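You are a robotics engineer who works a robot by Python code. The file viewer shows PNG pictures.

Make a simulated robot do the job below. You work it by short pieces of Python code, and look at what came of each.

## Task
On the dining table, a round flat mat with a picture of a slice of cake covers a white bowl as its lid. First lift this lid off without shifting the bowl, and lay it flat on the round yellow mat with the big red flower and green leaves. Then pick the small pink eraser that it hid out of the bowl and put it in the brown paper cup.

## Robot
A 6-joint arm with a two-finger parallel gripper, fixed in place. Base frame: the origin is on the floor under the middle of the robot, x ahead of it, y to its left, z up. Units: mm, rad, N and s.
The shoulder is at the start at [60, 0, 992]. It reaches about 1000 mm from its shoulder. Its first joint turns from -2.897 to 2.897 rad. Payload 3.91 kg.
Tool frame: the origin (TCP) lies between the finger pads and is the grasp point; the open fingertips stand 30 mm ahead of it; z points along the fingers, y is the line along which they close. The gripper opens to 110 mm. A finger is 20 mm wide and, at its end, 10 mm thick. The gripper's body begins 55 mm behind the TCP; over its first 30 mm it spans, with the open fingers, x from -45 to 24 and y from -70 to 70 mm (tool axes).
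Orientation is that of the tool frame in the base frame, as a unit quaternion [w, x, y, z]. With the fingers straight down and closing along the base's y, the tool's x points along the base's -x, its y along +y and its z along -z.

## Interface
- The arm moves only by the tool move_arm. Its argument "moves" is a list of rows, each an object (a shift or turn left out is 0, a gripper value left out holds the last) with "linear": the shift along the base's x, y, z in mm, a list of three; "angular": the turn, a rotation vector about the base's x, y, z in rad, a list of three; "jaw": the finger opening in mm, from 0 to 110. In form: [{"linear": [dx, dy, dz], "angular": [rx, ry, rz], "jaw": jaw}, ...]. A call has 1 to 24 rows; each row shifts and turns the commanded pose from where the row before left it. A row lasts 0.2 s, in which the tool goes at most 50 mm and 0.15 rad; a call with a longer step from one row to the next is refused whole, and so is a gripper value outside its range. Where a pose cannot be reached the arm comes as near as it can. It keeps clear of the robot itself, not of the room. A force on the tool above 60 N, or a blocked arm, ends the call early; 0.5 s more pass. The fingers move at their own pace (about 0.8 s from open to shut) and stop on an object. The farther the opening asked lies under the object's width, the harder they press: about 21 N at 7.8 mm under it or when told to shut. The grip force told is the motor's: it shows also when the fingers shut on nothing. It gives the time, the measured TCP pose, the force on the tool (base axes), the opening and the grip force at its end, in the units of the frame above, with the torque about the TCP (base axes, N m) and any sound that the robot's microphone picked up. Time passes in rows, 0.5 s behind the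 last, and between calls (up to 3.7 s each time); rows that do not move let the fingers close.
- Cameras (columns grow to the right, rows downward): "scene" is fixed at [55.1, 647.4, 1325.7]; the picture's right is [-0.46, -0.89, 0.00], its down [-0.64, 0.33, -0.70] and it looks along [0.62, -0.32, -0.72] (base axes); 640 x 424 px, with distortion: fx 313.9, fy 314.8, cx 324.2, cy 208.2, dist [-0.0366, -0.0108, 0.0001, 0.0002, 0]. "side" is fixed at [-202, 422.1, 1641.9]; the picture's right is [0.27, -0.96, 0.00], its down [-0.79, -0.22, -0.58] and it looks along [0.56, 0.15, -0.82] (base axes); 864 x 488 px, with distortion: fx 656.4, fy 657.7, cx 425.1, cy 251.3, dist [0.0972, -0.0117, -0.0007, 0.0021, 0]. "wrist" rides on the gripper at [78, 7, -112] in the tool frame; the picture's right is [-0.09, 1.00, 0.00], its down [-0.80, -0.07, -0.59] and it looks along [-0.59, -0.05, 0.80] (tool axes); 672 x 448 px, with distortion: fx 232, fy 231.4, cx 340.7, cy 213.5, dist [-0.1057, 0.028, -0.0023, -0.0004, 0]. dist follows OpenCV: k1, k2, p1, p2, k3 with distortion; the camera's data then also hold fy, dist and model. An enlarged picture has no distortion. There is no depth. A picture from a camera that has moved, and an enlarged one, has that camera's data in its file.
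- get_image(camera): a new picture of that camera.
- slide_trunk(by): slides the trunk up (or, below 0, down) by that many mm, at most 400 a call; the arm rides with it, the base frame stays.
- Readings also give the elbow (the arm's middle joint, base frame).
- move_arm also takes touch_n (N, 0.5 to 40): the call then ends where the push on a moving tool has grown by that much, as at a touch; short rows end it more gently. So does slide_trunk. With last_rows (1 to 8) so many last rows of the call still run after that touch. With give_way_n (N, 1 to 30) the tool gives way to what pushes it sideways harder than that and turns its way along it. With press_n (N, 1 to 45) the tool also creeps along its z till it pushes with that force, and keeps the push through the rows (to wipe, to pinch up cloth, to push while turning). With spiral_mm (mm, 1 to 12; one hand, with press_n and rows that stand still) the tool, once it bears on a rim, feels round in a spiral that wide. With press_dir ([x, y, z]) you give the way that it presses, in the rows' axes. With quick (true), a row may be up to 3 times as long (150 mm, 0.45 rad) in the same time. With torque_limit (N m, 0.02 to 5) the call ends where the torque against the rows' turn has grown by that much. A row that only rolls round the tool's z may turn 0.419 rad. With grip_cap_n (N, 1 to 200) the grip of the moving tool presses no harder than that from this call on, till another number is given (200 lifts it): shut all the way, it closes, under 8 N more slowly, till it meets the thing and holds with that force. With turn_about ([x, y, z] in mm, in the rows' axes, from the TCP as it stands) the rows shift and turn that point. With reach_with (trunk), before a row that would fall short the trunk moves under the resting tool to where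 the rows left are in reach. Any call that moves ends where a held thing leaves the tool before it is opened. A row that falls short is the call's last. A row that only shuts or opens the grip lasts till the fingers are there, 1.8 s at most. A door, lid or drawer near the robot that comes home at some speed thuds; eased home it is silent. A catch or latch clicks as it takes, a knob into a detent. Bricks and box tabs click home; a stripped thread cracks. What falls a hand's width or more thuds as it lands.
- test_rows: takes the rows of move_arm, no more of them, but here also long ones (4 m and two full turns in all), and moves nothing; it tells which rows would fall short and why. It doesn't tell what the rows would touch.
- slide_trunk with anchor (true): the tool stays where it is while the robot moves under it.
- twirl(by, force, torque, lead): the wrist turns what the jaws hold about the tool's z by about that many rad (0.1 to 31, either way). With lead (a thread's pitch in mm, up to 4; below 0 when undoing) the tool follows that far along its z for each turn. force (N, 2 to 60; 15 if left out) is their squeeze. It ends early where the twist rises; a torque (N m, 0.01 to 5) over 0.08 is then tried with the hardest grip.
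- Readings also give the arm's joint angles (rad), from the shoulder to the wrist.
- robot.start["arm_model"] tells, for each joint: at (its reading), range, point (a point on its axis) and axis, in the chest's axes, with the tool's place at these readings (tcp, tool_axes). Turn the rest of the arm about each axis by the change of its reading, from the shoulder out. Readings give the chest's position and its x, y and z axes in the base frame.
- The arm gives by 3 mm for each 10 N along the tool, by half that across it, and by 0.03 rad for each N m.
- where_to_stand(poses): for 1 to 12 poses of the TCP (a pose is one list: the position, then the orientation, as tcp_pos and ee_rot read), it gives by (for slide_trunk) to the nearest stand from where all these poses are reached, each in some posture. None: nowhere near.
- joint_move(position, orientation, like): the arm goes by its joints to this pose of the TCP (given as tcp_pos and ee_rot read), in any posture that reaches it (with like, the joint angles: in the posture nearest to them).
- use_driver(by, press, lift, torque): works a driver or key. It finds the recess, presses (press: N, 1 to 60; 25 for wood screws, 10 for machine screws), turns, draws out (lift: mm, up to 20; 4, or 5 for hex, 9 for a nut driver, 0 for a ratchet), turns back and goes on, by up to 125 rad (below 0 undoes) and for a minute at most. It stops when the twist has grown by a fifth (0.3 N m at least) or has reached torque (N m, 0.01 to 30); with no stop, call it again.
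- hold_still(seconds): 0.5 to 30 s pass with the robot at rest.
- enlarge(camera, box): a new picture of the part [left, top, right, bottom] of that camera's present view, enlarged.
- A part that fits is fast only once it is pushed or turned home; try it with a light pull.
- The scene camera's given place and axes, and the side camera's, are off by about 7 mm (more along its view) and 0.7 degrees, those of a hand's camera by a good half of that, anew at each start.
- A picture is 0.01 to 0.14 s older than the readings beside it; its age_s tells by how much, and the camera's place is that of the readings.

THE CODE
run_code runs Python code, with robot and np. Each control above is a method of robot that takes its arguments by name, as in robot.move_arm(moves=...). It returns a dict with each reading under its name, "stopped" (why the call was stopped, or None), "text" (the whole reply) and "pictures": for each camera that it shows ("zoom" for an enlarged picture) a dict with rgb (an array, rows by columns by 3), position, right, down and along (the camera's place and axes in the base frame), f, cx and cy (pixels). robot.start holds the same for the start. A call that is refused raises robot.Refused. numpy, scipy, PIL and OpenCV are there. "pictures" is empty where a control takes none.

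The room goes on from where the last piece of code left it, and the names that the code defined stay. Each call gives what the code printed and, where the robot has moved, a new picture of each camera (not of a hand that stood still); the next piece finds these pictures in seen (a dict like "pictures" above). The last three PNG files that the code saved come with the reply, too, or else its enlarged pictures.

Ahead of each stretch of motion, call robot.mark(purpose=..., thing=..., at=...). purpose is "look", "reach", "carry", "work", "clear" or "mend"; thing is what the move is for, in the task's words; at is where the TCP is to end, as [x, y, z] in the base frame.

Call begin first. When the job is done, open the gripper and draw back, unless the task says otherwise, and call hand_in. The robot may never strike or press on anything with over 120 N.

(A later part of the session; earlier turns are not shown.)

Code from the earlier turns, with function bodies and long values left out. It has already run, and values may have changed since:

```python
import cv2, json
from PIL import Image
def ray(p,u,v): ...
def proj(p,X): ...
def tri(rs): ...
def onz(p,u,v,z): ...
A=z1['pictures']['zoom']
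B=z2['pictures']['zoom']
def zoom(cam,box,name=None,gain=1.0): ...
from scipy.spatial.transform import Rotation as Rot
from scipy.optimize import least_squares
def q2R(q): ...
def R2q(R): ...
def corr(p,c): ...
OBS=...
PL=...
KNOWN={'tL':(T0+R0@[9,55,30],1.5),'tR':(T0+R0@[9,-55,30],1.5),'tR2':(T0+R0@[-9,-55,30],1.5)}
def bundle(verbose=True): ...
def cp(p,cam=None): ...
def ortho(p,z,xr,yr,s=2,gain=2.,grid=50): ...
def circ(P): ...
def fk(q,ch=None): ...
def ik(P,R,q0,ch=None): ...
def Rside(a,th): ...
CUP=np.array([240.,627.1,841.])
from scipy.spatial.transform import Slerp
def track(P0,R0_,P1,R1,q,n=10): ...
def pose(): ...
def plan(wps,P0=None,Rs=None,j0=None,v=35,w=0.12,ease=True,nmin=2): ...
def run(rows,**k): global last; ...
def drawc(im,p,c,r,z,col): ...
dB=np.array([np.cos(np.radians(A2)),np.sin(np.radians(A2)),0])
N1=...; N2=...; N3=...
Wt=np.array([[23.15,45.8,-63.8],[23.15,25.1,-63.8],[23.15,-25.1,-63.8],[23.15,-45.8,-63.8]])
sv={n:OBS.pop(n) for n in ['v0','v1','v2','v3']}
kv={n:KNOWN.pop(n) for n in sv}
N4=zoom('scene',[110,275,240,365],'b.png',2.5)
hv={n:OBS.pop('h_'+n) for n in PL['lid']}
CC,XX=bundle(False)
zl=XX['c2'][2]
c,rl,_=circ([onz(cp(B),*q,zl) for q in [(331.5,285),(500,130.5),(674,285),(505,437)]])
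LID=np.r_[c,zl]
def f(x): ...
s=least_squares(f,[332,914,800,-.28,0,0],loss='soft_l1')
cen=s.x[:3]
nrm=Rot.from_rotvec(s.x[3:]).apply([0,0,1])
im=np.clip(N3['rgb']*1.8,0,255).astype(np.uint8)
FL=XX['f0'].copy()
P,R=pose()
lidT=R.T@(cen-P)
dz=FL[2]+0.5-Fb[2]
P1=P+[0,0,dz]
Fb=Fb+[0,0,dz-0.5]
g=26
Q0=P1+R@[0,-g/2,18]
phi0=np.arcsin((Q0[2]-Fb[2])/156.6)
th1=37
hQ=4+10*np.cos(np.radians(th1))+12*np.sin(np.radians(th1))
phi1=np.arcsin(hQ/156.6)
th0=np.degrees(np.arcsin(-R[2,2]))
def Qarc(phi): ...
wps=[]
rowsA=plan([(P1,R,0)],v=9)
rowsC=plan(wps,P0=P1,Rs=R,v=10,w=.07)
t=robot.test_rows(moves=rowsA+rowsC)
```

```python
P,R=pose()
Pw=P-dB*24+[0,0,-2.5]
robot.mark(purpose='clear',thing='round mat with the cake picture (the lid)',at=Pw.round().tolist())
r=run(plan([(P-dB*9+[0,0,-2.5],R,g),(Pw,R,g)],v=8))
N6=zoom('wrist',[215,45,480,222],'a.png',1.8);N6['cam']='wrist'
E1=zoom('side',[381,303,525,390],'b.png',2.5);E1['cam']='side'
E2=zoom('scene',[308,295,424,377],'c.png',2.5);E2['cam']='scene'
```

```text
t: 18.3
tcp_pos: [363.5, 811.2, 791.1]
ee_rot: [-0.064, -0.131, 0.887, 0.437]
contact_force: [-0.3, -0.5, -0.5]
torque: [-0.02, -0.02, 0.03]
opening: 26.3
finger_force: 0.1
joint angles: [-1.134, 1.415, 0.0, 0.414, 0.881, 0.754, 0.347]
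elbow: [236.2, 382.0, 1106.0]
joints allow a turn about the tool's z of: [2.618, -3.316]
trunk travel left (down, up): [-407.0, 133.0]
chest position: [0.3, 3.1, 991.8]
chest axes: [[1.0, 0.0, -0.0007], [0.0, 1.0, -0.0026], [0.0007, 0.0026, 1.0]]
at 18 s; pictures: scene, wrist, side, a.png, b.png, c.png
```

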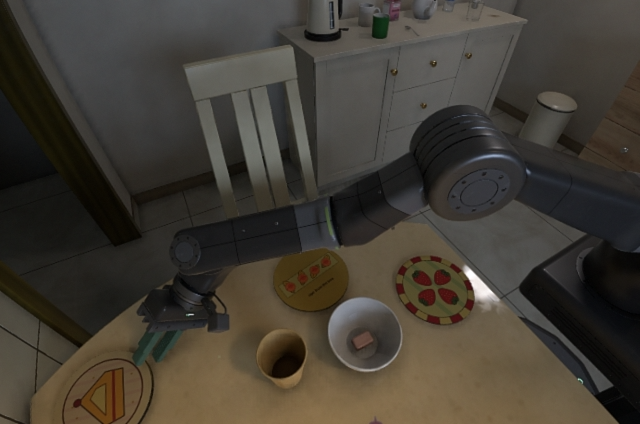

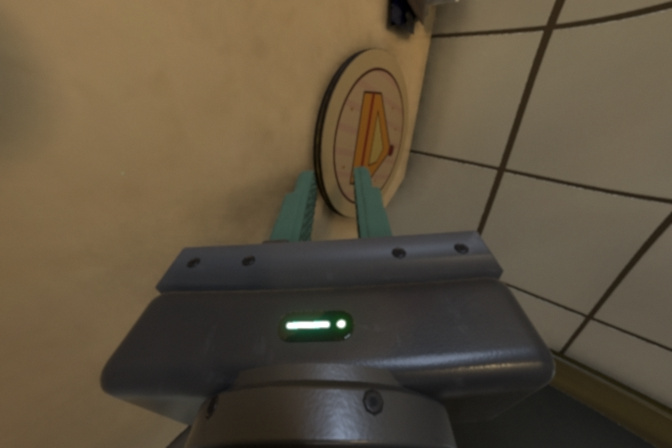

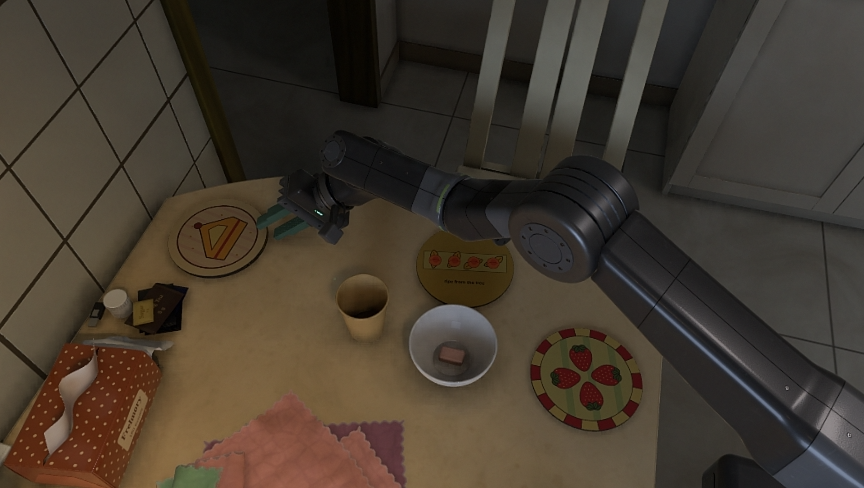

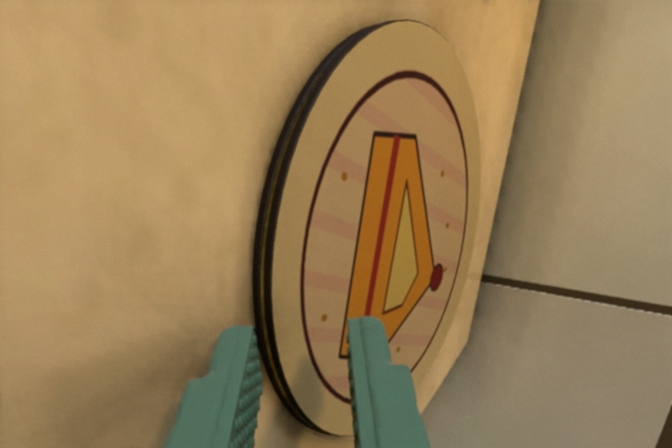

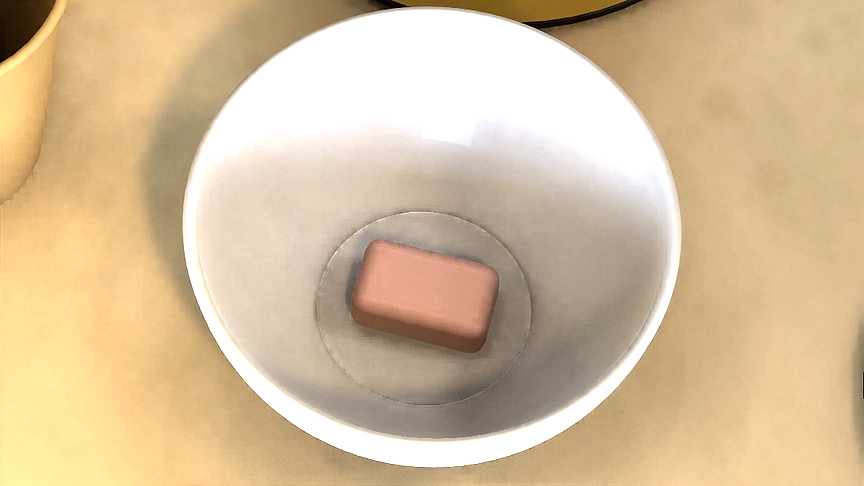

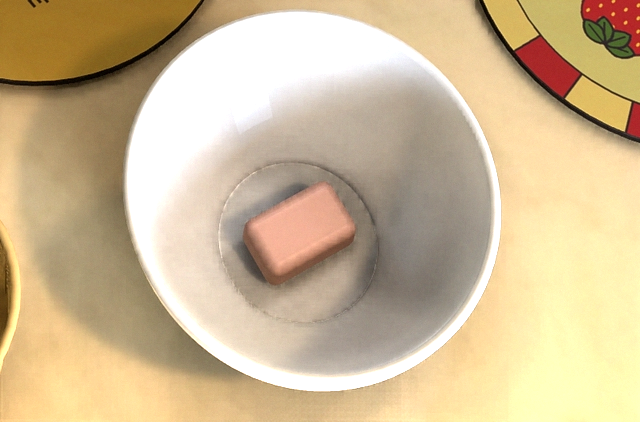

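```python
for z in (752,755,758,761):
    print(z,circ([onz(cp(E1),*q,z) for q in [(316,310),(425,211),(531,305),(422,405)]]),circ([onz(cp(E2),*q,z) for q in [(219,235),(290,162),(379,245),(305,323)]]))
for z in (806,809,812):
    print('rim',z,circ([onz(cp(E1),*q,z) for q in [(183,225),(435,7),(681,228)]]),circ([onz(cp(E2),*q,z) for q in [(124,185),(300,11),(501,215)]]))
print(tri([ray(cp(E1),427,283),ray(cp(E2),299,226)]))
ims=[ortho(cp(p),766,(180,260),(450,530),s=7,gain=2.2,grid=10) for p in (E1,E2)]
Image.fromarray(np.hstack(ims)).save('a.png')
```

```text
752 (array([223.038, 490.371]), np.float64(28.220765117877338), np.float64(0.15823072103515987)) (array([221.585, 487.448]), np.float64(28.40077322946736), np.float64(0.11964188563466027))
755 (array([221.598, 490.135]), np.float64(28.125373228793393), np.float64(0.15769586922204348)) (array([220.741, 488.29 ]), np.float64(28.252028557478173), np.float64(0.11901527970064202))
758 (array([220.159, 489.898]), np.float64(28.02998133971583), np.float64(0.15716101740896657)) (array([219.897, 489.131]), np.float64(28.103283885470947), np.float64(0.11838867376662547))
761 (array([218.719, 489.661]), np.float64(27.9345894506343), np.float64(0.1566261655958576)) (array([219.053, 489.972]), np.float64(27.954539213465704), np.float64(0.1177620678325784))
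rim 806 (array([220.203, 489.662]), np.float64(62.5342626578805), np.float64(8.303809120890389e-11)) (array([220.363, 488.937]), np.float64(62.170143653217956), np.float64(1.6516525594472243e-10))
rim 809 (array([218.68 , 489.413]), np.float64(62.309189971959064), np.float64(8.376861800166127e-11)) (array([219.439, 489.857]), np.float64(61.8106465135561), np.float64(1.608287378198181e-10))
rim 812 (array([217.157, 489.163]), np.float64(62.084117286043224), np.float64(8.460228415074552e-11)) (array([218.514, 490.778]), np.float64(61.45114937389272), np.float64(1.5669861363491647e-10))
(array([220.702, 489.802, 770.182]), [0.3, 0.3])
at 18 s; pictures: a.png
```

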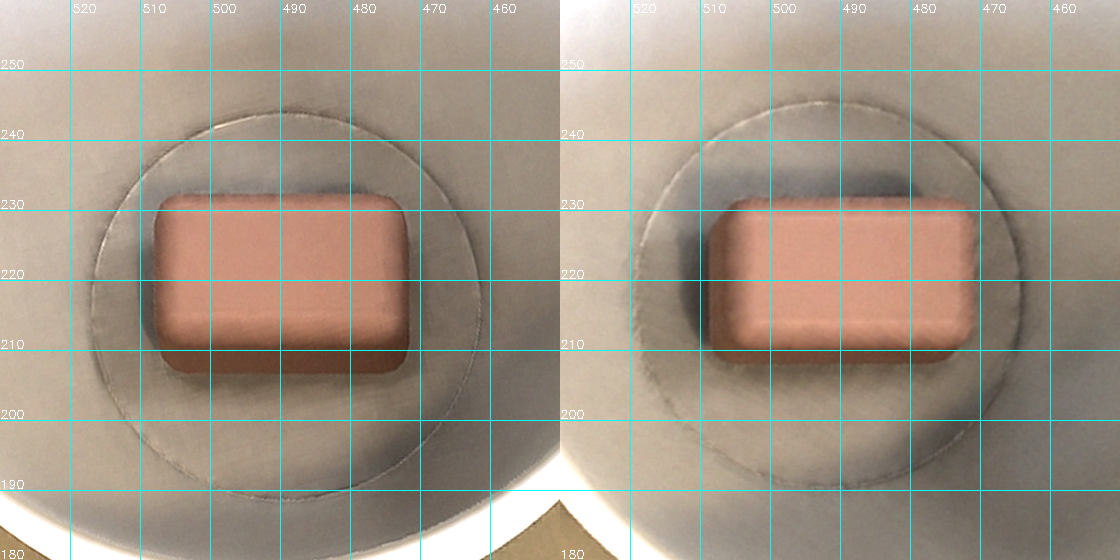

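```python
P,R=pose()
ER=np.array([220.5,489.7,764.5]);Rd=Rside(180,90)
sl=Slerp([0,1],Rot.from_matrix([R,Rd]))
Pa=np.array([ER[0],ER[1],865.])
wps=[(P+[0,-12,55],sl(.10).as_matrix(),28),(np.array([330,700,908.]),sl(.48).as_matrix(),31),(np.array([242,525,908.]),sl(.93).as_matrix(),35),(Pa,Rd,35)]
rows=plan(wps,v=33)
for i,r_ in enumerate(rows):
    if i>=4: r_['jaw']=35
t=robot.test_rows(moves=rows);print(len(rows),t['text'])
# clearance to the cup
p,rr=P.copy(),R.copy();dm=[]
for r_ in rows:
    p=p+r_['linear'];rr=Rot.from_rotvec(r_['angular']).as_matrix()@rr
    pts=np.array([p+rr@q for q in ([10,28,30],[10,-28,30],[-10,28,30],[-10,-28,30],[78,7,-100],[100,-15,-120],[24,-56,-55],[24,-56,-105],[-45,-56,-55],[0,-50,-205])])
    dm.append(np.min(np.hypot(np.maximum(np.linalg.norm(pts[:,:2]-CUP[:2],axis=1)-38,0),np.maximum(pts[:,2]-841,0))).round())
print(dm)
if 'every row is in reach' in t['text'] and min(dm)>25:
    robot.mark(purpose='reach',thing='small pink eraser',at=[220,490,792])
    r=run(rows)
    E3=zoom('wrist',[250,60,430,180],'a.png',1.5);E3['cam']='wrist'
    Image.fromarray(ortho(cp(E3),769,(180,260),(450,530),s=7,gain=1.6,grid=10)).save('b.png')
```

```text
17 every row is in reach
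[np.float64(48.0), np.float64(65.0), np.float64(86.0), np.float64(103.0), np.float64(121.0), np.float64(116.0), np.float64(97.0), np.float64(79.0), np.float64(59.0), np.float64(46.0), np.float64(43.0), np.float64(42.0), np.float64(46.0), np.float64(63.0), np.float64(77.0), np.float64(84.0), np.float64(90.0)]
t: 22.7
tcp_pos: [219.8, 488.0, 867.8]
ee_rot: [0.002, 0.707, -0.707, -0.002]
contact_force: [-0.5, 0.1, -0.5]
torque: [0.02, 0.01, 0.0]
opening: 34.9
finger_force: 0.0
joint angles: [-1.379, 0.757, 0.0, 1.491, 0.009, 0.894, -0.197]
elbow: [108.9, 256.9, 1338.7]
joints allow a turn about the tool's z of: [3.142, -2.793]
trunk travel left (down, up): [-407.0, 133.0]
chest position: [-0.5, 1.5, 990.9]
chest axes: [[1.0, 0.0, 0.0], [0.0, 1.0, -0.0019], [0.0, 0.0019, 1.0]]
at 23 s; pictures: scene, wrist, side, a.png, b.png
```

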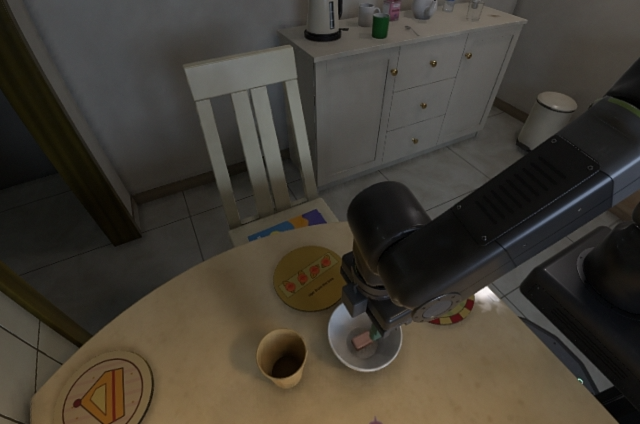

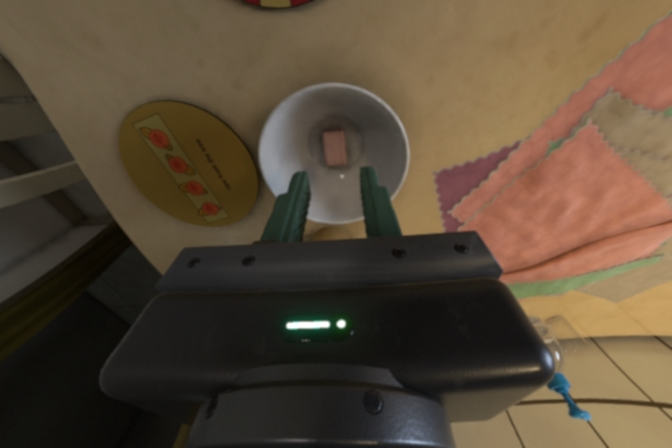

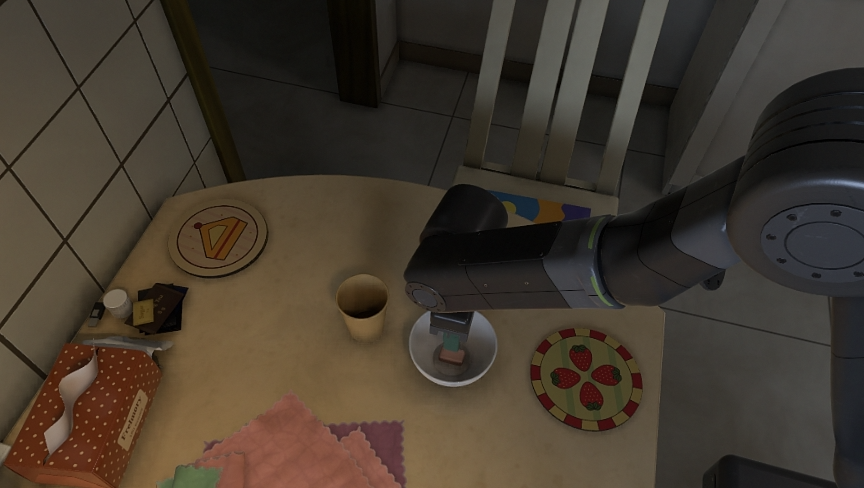

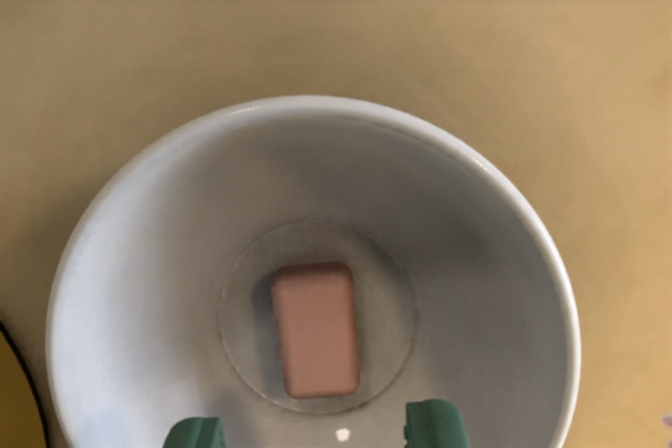

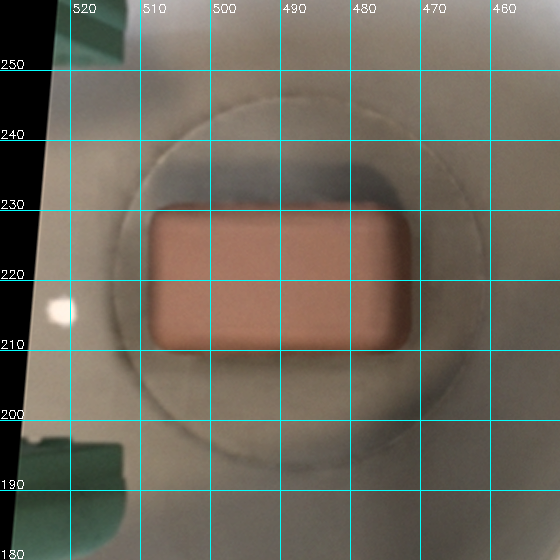

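```python
P,R=pose()
Pe=np.array([220.2,490.0,793.2])
robot.mark(purpose='reach',thing='small pink eraser',at=Pe.round().tolist())
r=run(plan([(Pe,R,35)],v=16))
P,R=pose()
if not r['stopped'] and abs(P[0]-220.3)<3 and abs(P[1]-490.3)<4 and P[2]<794.6:
    r=run([{'jaw':26},{'jaw':14}])
E4=zoom('wrist',[250,110,430,230],'a.png',1.8);E4['cam']='wrist'
```

```text
t: 24.4
tcp_pos: [222.1, 491.4, 791.9]
ee_rot: [0.002, 0.707, -0.707, -0.002]
contact_force: [-0.2, -0.5, 0.4]
torque: [0.01, 0.03, 0.01]
opening: 34.9
finger_force: 0.2
joint angles: [-1.375, 0.901, 0.0, 1.499, 0.01, 0.742, -0.202]
elbow: [122.0, 297.6, 1297.2]
joints allow a turn about the tool's z of: [3.142, -2.793]
trunk travel left (down, up): [-407.0, 133.0]
chest position: [-0.5, 1.6, 990.9]
chest axes: [[1.0, 0.0, 0.0], [0.0, 1.0, -0.002], [0.0, 0.002, 1.0]]
t: 25.7
tcp_pos: [221.9, 491.6, 792.5]
ee_rot: [0.004, 0.707, -0.707, 0.0]
contact_force: [-0.3, 0.1, -0.1]
mean force: [0.0, -0.39, 0.52]
torque: [0.01, -0.02, 0.01]
opening: 21.0
finger_force: 20.7
joint angles: [-1.377, 0.902, 0.0, 1.497, 0.009, 0.744, -0.202]
elbow: [121.8, 301.7, 1296.7]
joints allow a turn about the tool's z of: [3.142, -2.793]
trunk travel left (down, up): [-407.0, 133.0]
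chest position: [-0.5, 1.5, 990.9]
chest axes: [[1.0, 0.0, 0.0], [0.0, 1.0, -0.0019], [0.0, 0.0019, 1.0]]
at 26 s; pictures: scene, wrist, side, a.png
```

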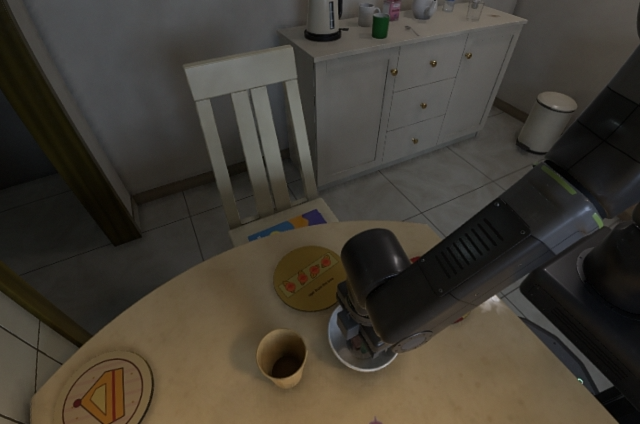

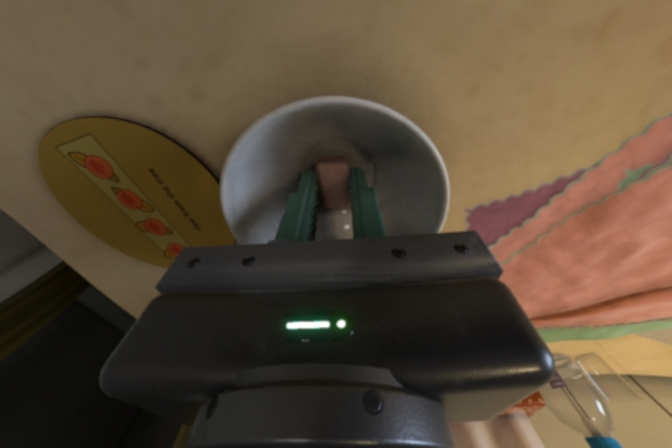

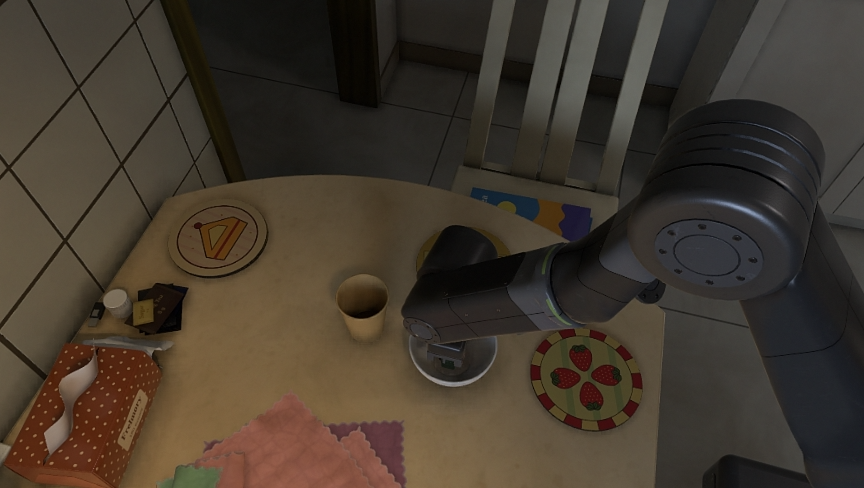

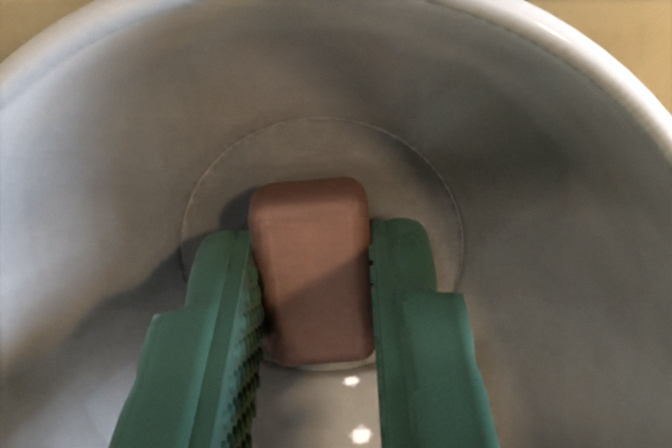

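```python
ca=circ([onz(cp(A),*q,841) for q in [(70,285),(155,201),(222,265),(135,356)]]);cb=circ([onz(cp(B),*q,841) for q in [(144,145),(230,73),(308,135),(222,214)]]);print(ca,cb)
CUP=np.r_[(ca[0]+cb[0])/2,841]
P,R=pose()
Pc=np.array([CUP[0],CUP[1],888.])
rows=plan([(P+[0,2,62],R,None),(np.array([226,530,900.]),R,None),(np.array([236,600,905.]),R,None),(Pc,R,None)],v=24)
t=robot.test_rows(moves=rows);print(len(rows),t['text'])
if 'every row is in reach' in t['text']:
    robot.mark(purpose='carry',thing='small pink eraser',at=[round(CUP[0]),round(CUP[1]),822])
    r=run(rows)
    U1=zoom('wrist',[230,105,440,245],'a.png',1.8);U1['cam']='wrist'
    Image.fromarray(ortho(cp(U1),840,(190,290),(577,677),s=6,gain=1.8,grid=10)).save('b.png')
```

```text
(array([239.101, 627.089]), np.float64(37.840294014697484), np.float64(0.34594698473571917)) (array([238.514, 627.228]), np.float64(37.91396589914852), np.float64(0.025829577053722665))
12 every row is in reach
t: 28.7
tcp_pos: [237.4, 626.7, 885.7]
ee_rot: [0.003, 0.707, -0.707, -0.001]
contact_force: [0.0, -0.5, -0.4]
torque: [0.01, 0.01, 0.01]
opening: 21.0
finger_force: 20.5
joint angles: [-1.393, 0.983, 0.0, 0.963, 0.007, 1.197, -0.182]
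elbow: [116.3, 325.0, 1270.3]
joints allow a turn about the tool's z of: [3.142, -2.793]
trunk travel left (down, up): [-407.0, 133.0]
chest position: [-0.5, 1.9, 990.9]
chest axes: [[1.0, 0.0, 0.0], [0.0, 1.0, -0.0023], [0.0, 0.0023, 1.0]]
at 29 s; pictures: scene, wrist, side, a.png, b.png
```

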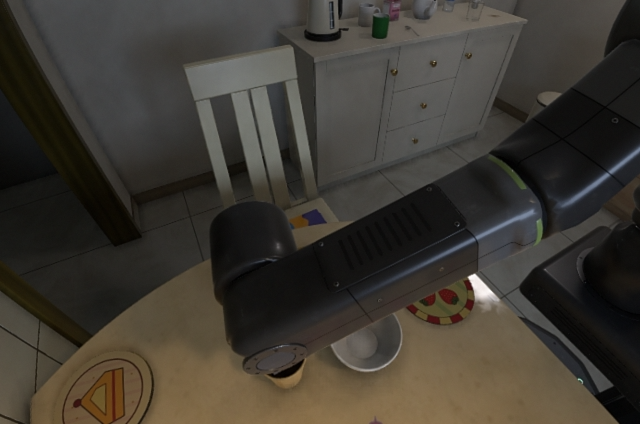

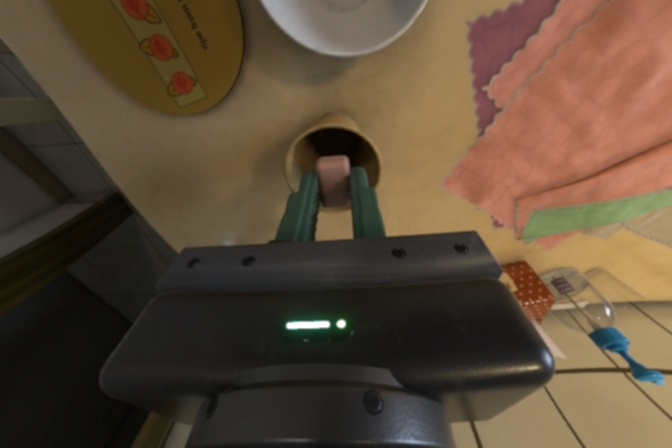

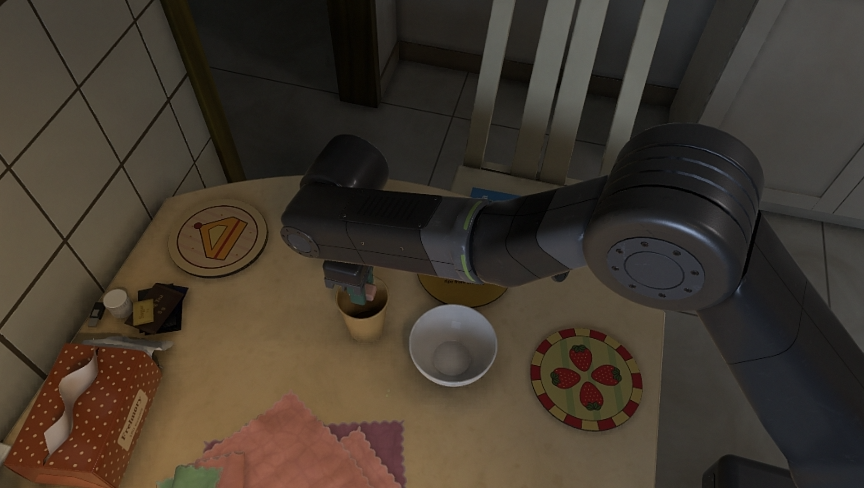

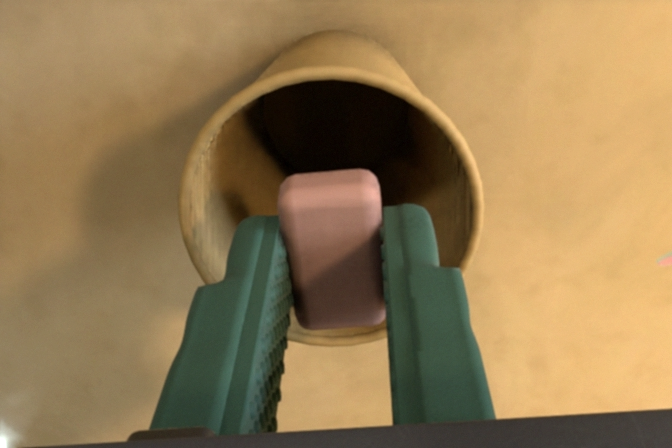

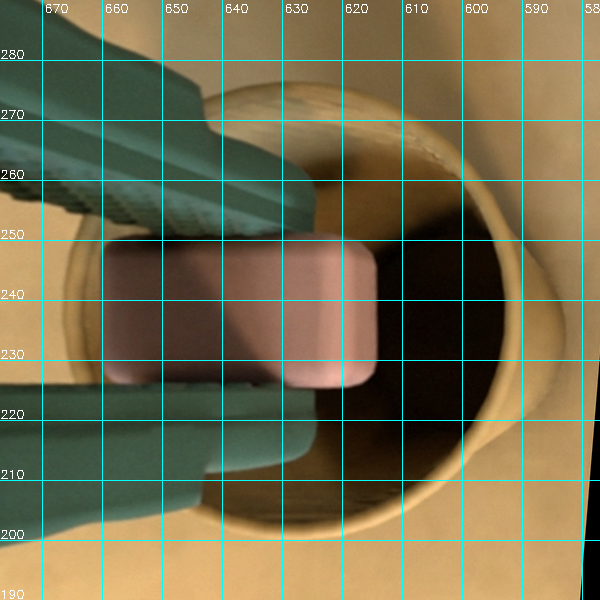

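```python
P,R=pose()
Pi=np.array([P[0],P[1]+0.8,823.])
robot.mark(purpose='carry',thing='small pink eraser',at=Pi.round().tolist())
r=run(plan([(Pi,R,None)],v=14))
P,R=pose()
if not r['stopped'] and np.linalg.norm(P[:2]-[238.4,627.8])<3:
    robot.mark(purpose='clear',thing='small pink eraser',at=P.round().tolist())
    r=run([{'jaw':27.5}])
U2=zoom('wrist',[230,105,440,245],'a.png',2.2)
```

```text
t: 30.5
tcp_pos: [237.6, 627.1, 823.9]
ee_rot: [0.004, 0.707, -0.707, 0.0]
contact_force: [1.8, 0.7, 0.6]
torque: [-0.01, 0.02, 0.01]
opening: 21.0
finger_force: 20.6
joint angles: [-1.393, 1.066, 0.0, 0.991, 0.007, 1.087, -0.183]
elbow: [122.4, 346.6, 1243.9]
joints allow a turn about the tool's z of: [3.142, -2.793]
trunk travel left (down, up): [-407.0, 133.0]
chest position: [-0.5, 2.0, 990.9]
chest axes: [[1.0, 0.0, 0.0], [0.0, 1.0, -0.0024], [0.0, 0.0024, 1.0]]
t: 31.2
tcp_pos: [237.1, 627.1, 824.3]
ee_rot: [0.004, 0.707, -0.707, 0.0]
contact_force: [0.3, -0.2, 0.0]
mean force: [0.16, -0.02, -0.29]
torque: [-0.01, 0.01, -0.03]
opening: 26.8
finger_force: 0.0
joint angles: [-1.393, 1.066, 0.0, 0.99, 0.007, 1.089, -0.182]
elbow: [121.9, 347.4, 1243.7]
joints allow a turn about the tool's z of: [3.142, -2.793]
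trunk travel left (down, up): [-407.0, 133.0]
chest position: [-0.5, 2.0, 990.9]
chest axes: [[1.0, 0.0, 0.0], [0.0, 1.0, -0.0024], [0.0, 0.0024, 1.0]]
at 31 s; pictures: scene, wrist, side, a.png
```

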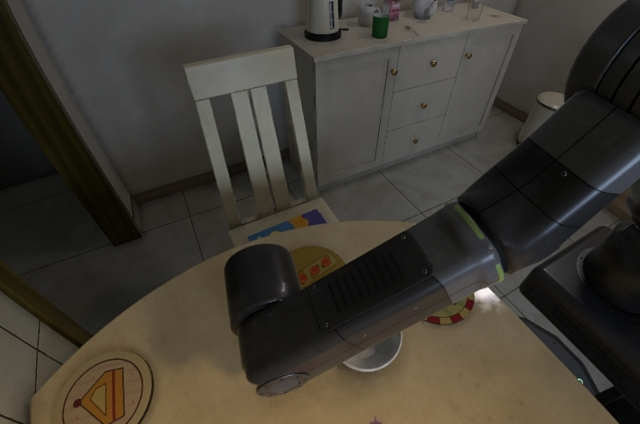

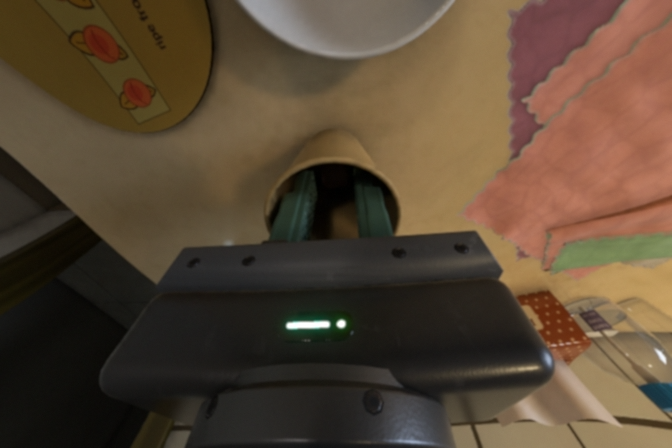

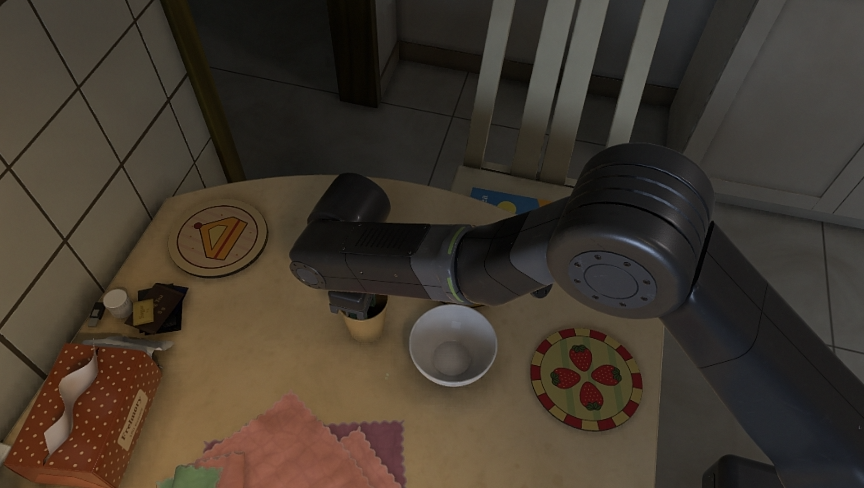

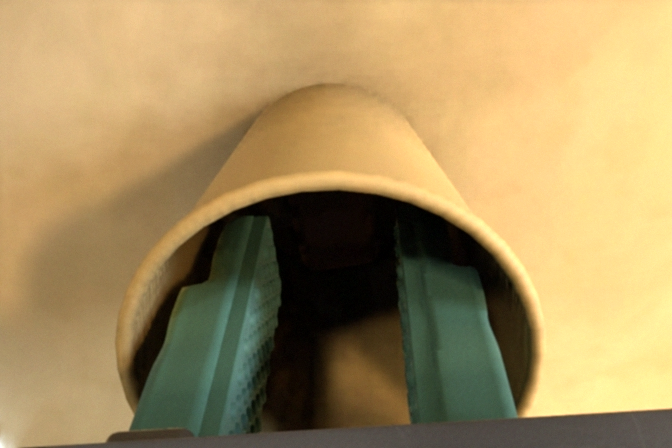

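```python
P,R=pose()
Pu=P+[0,0,170]
rows=plan([(Pu,R,None)],v=26)
z=P[2]
for r_ in rows:
    if z>905: r_['jaw']=80
    z+=r_['linear'][2]
t=robot.test_rows(moves=rows);print(t['text'])
robot.mark(purpose='clear',thing='brown paper cup',at=Pu.round().tolist())
r=run(rows)
U3=zoom('wrist',[275,60,395,140]);U3['cam']='wrist'
Image.fromarray((255*(U3['rgb']/255.)**.45).astype(np.uint8)).save('a.png')
V=zoom('side',[140,190,300,290],'b.png',2.);V['cam']='side'
V2=zoom('side',[320,250,540,410],'c.png',2.)
```

```text
every row is in reach
t: 33.6
tcp_pos: [239.1, 628.0, 993.7]
ee_rot: [-0.003, -0.707, 0.707, 0.0]
contact_force: [0.6, 1.1, -0.5]
torque: [-0.02, 0.01, 0.03]
opening: 80.3
finger_force: 0.0
joint angles: [-1.391, 0.876, 0.0, 0.846, 0.005, 1.421, -0.182]
elbow: [111.2, 297.1, 1305.8]
joints allow a turn about the tool's z of: [3.142, -2.793]
trunk travel left (down, up): [-407.0, 133.0]
chest position: [-0.5, 1.9, 990.9]
chest axes: [[1.0, 0.0, 0.0], [0.0, 1.0, -0.0023], [0.0, 0.0023, 1.0]]
at 34 s; pictures: scene, wrist, side, a.png, b.png, c.png
```

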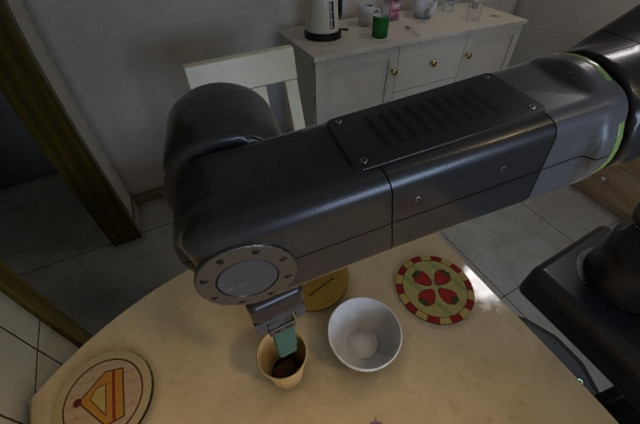

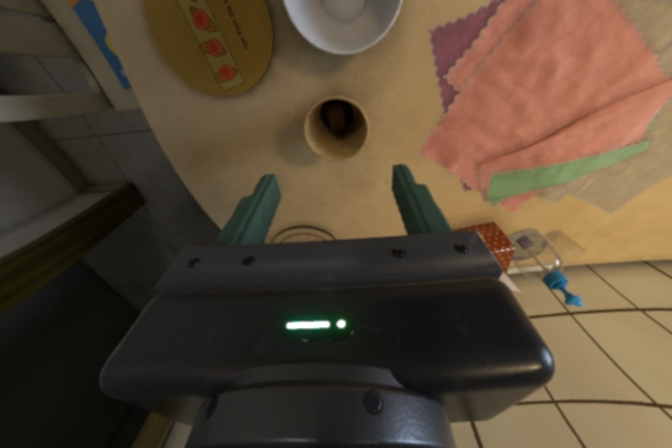

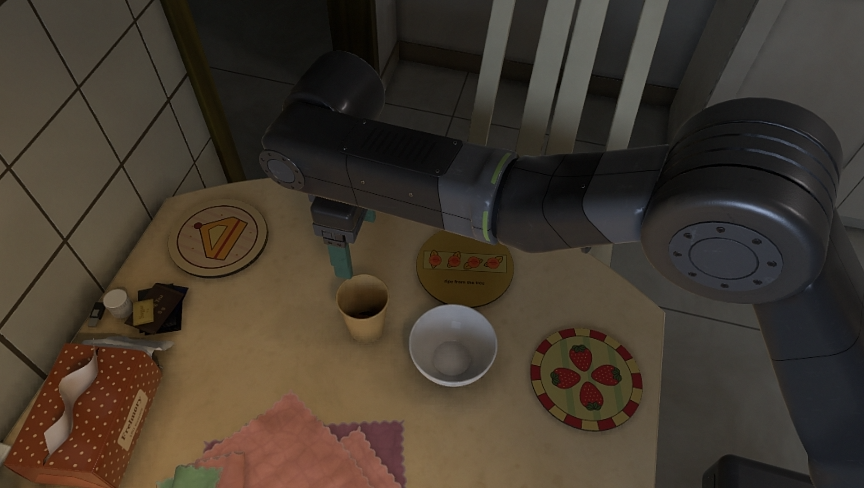

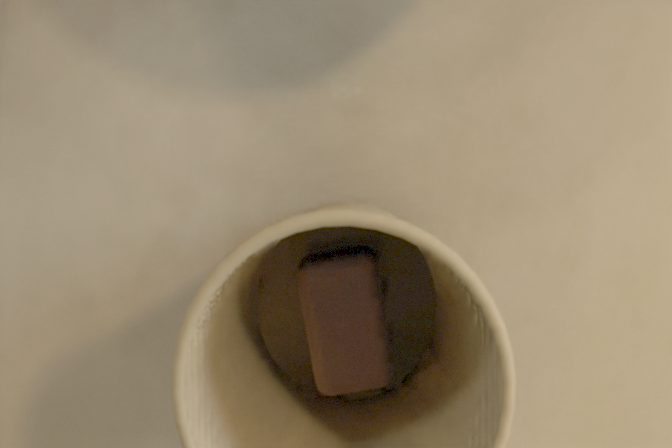

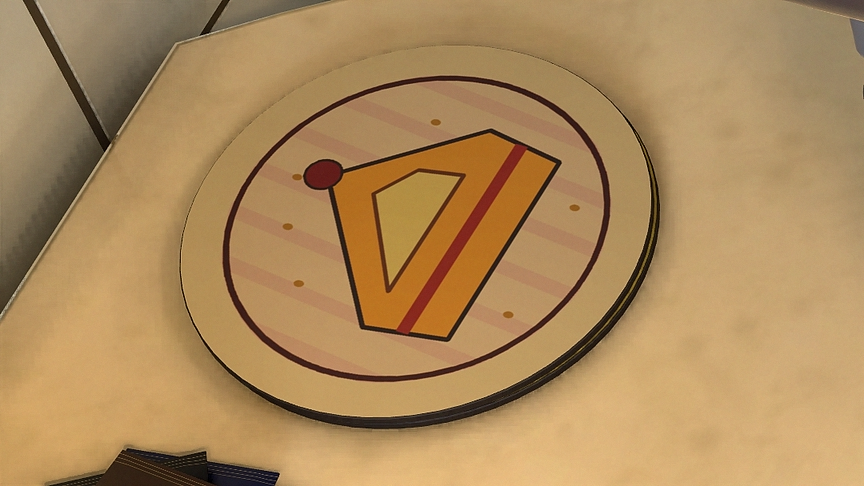

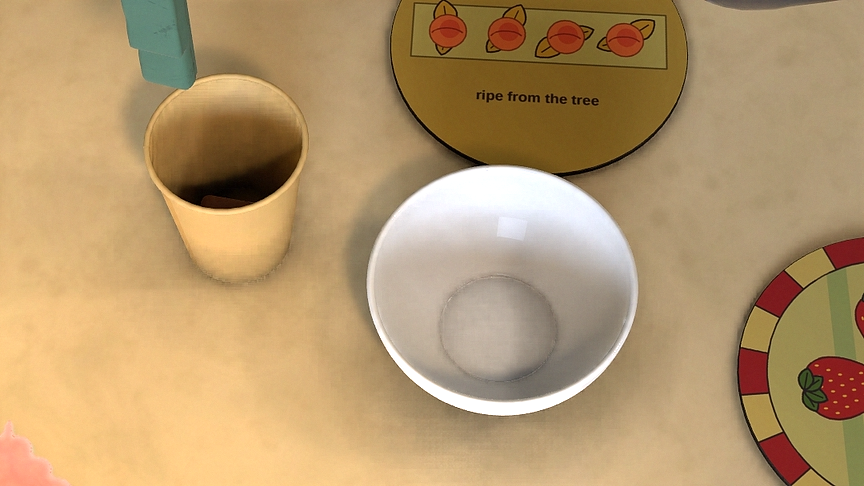

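Request:
hand_in()

```text
Handed in.
```

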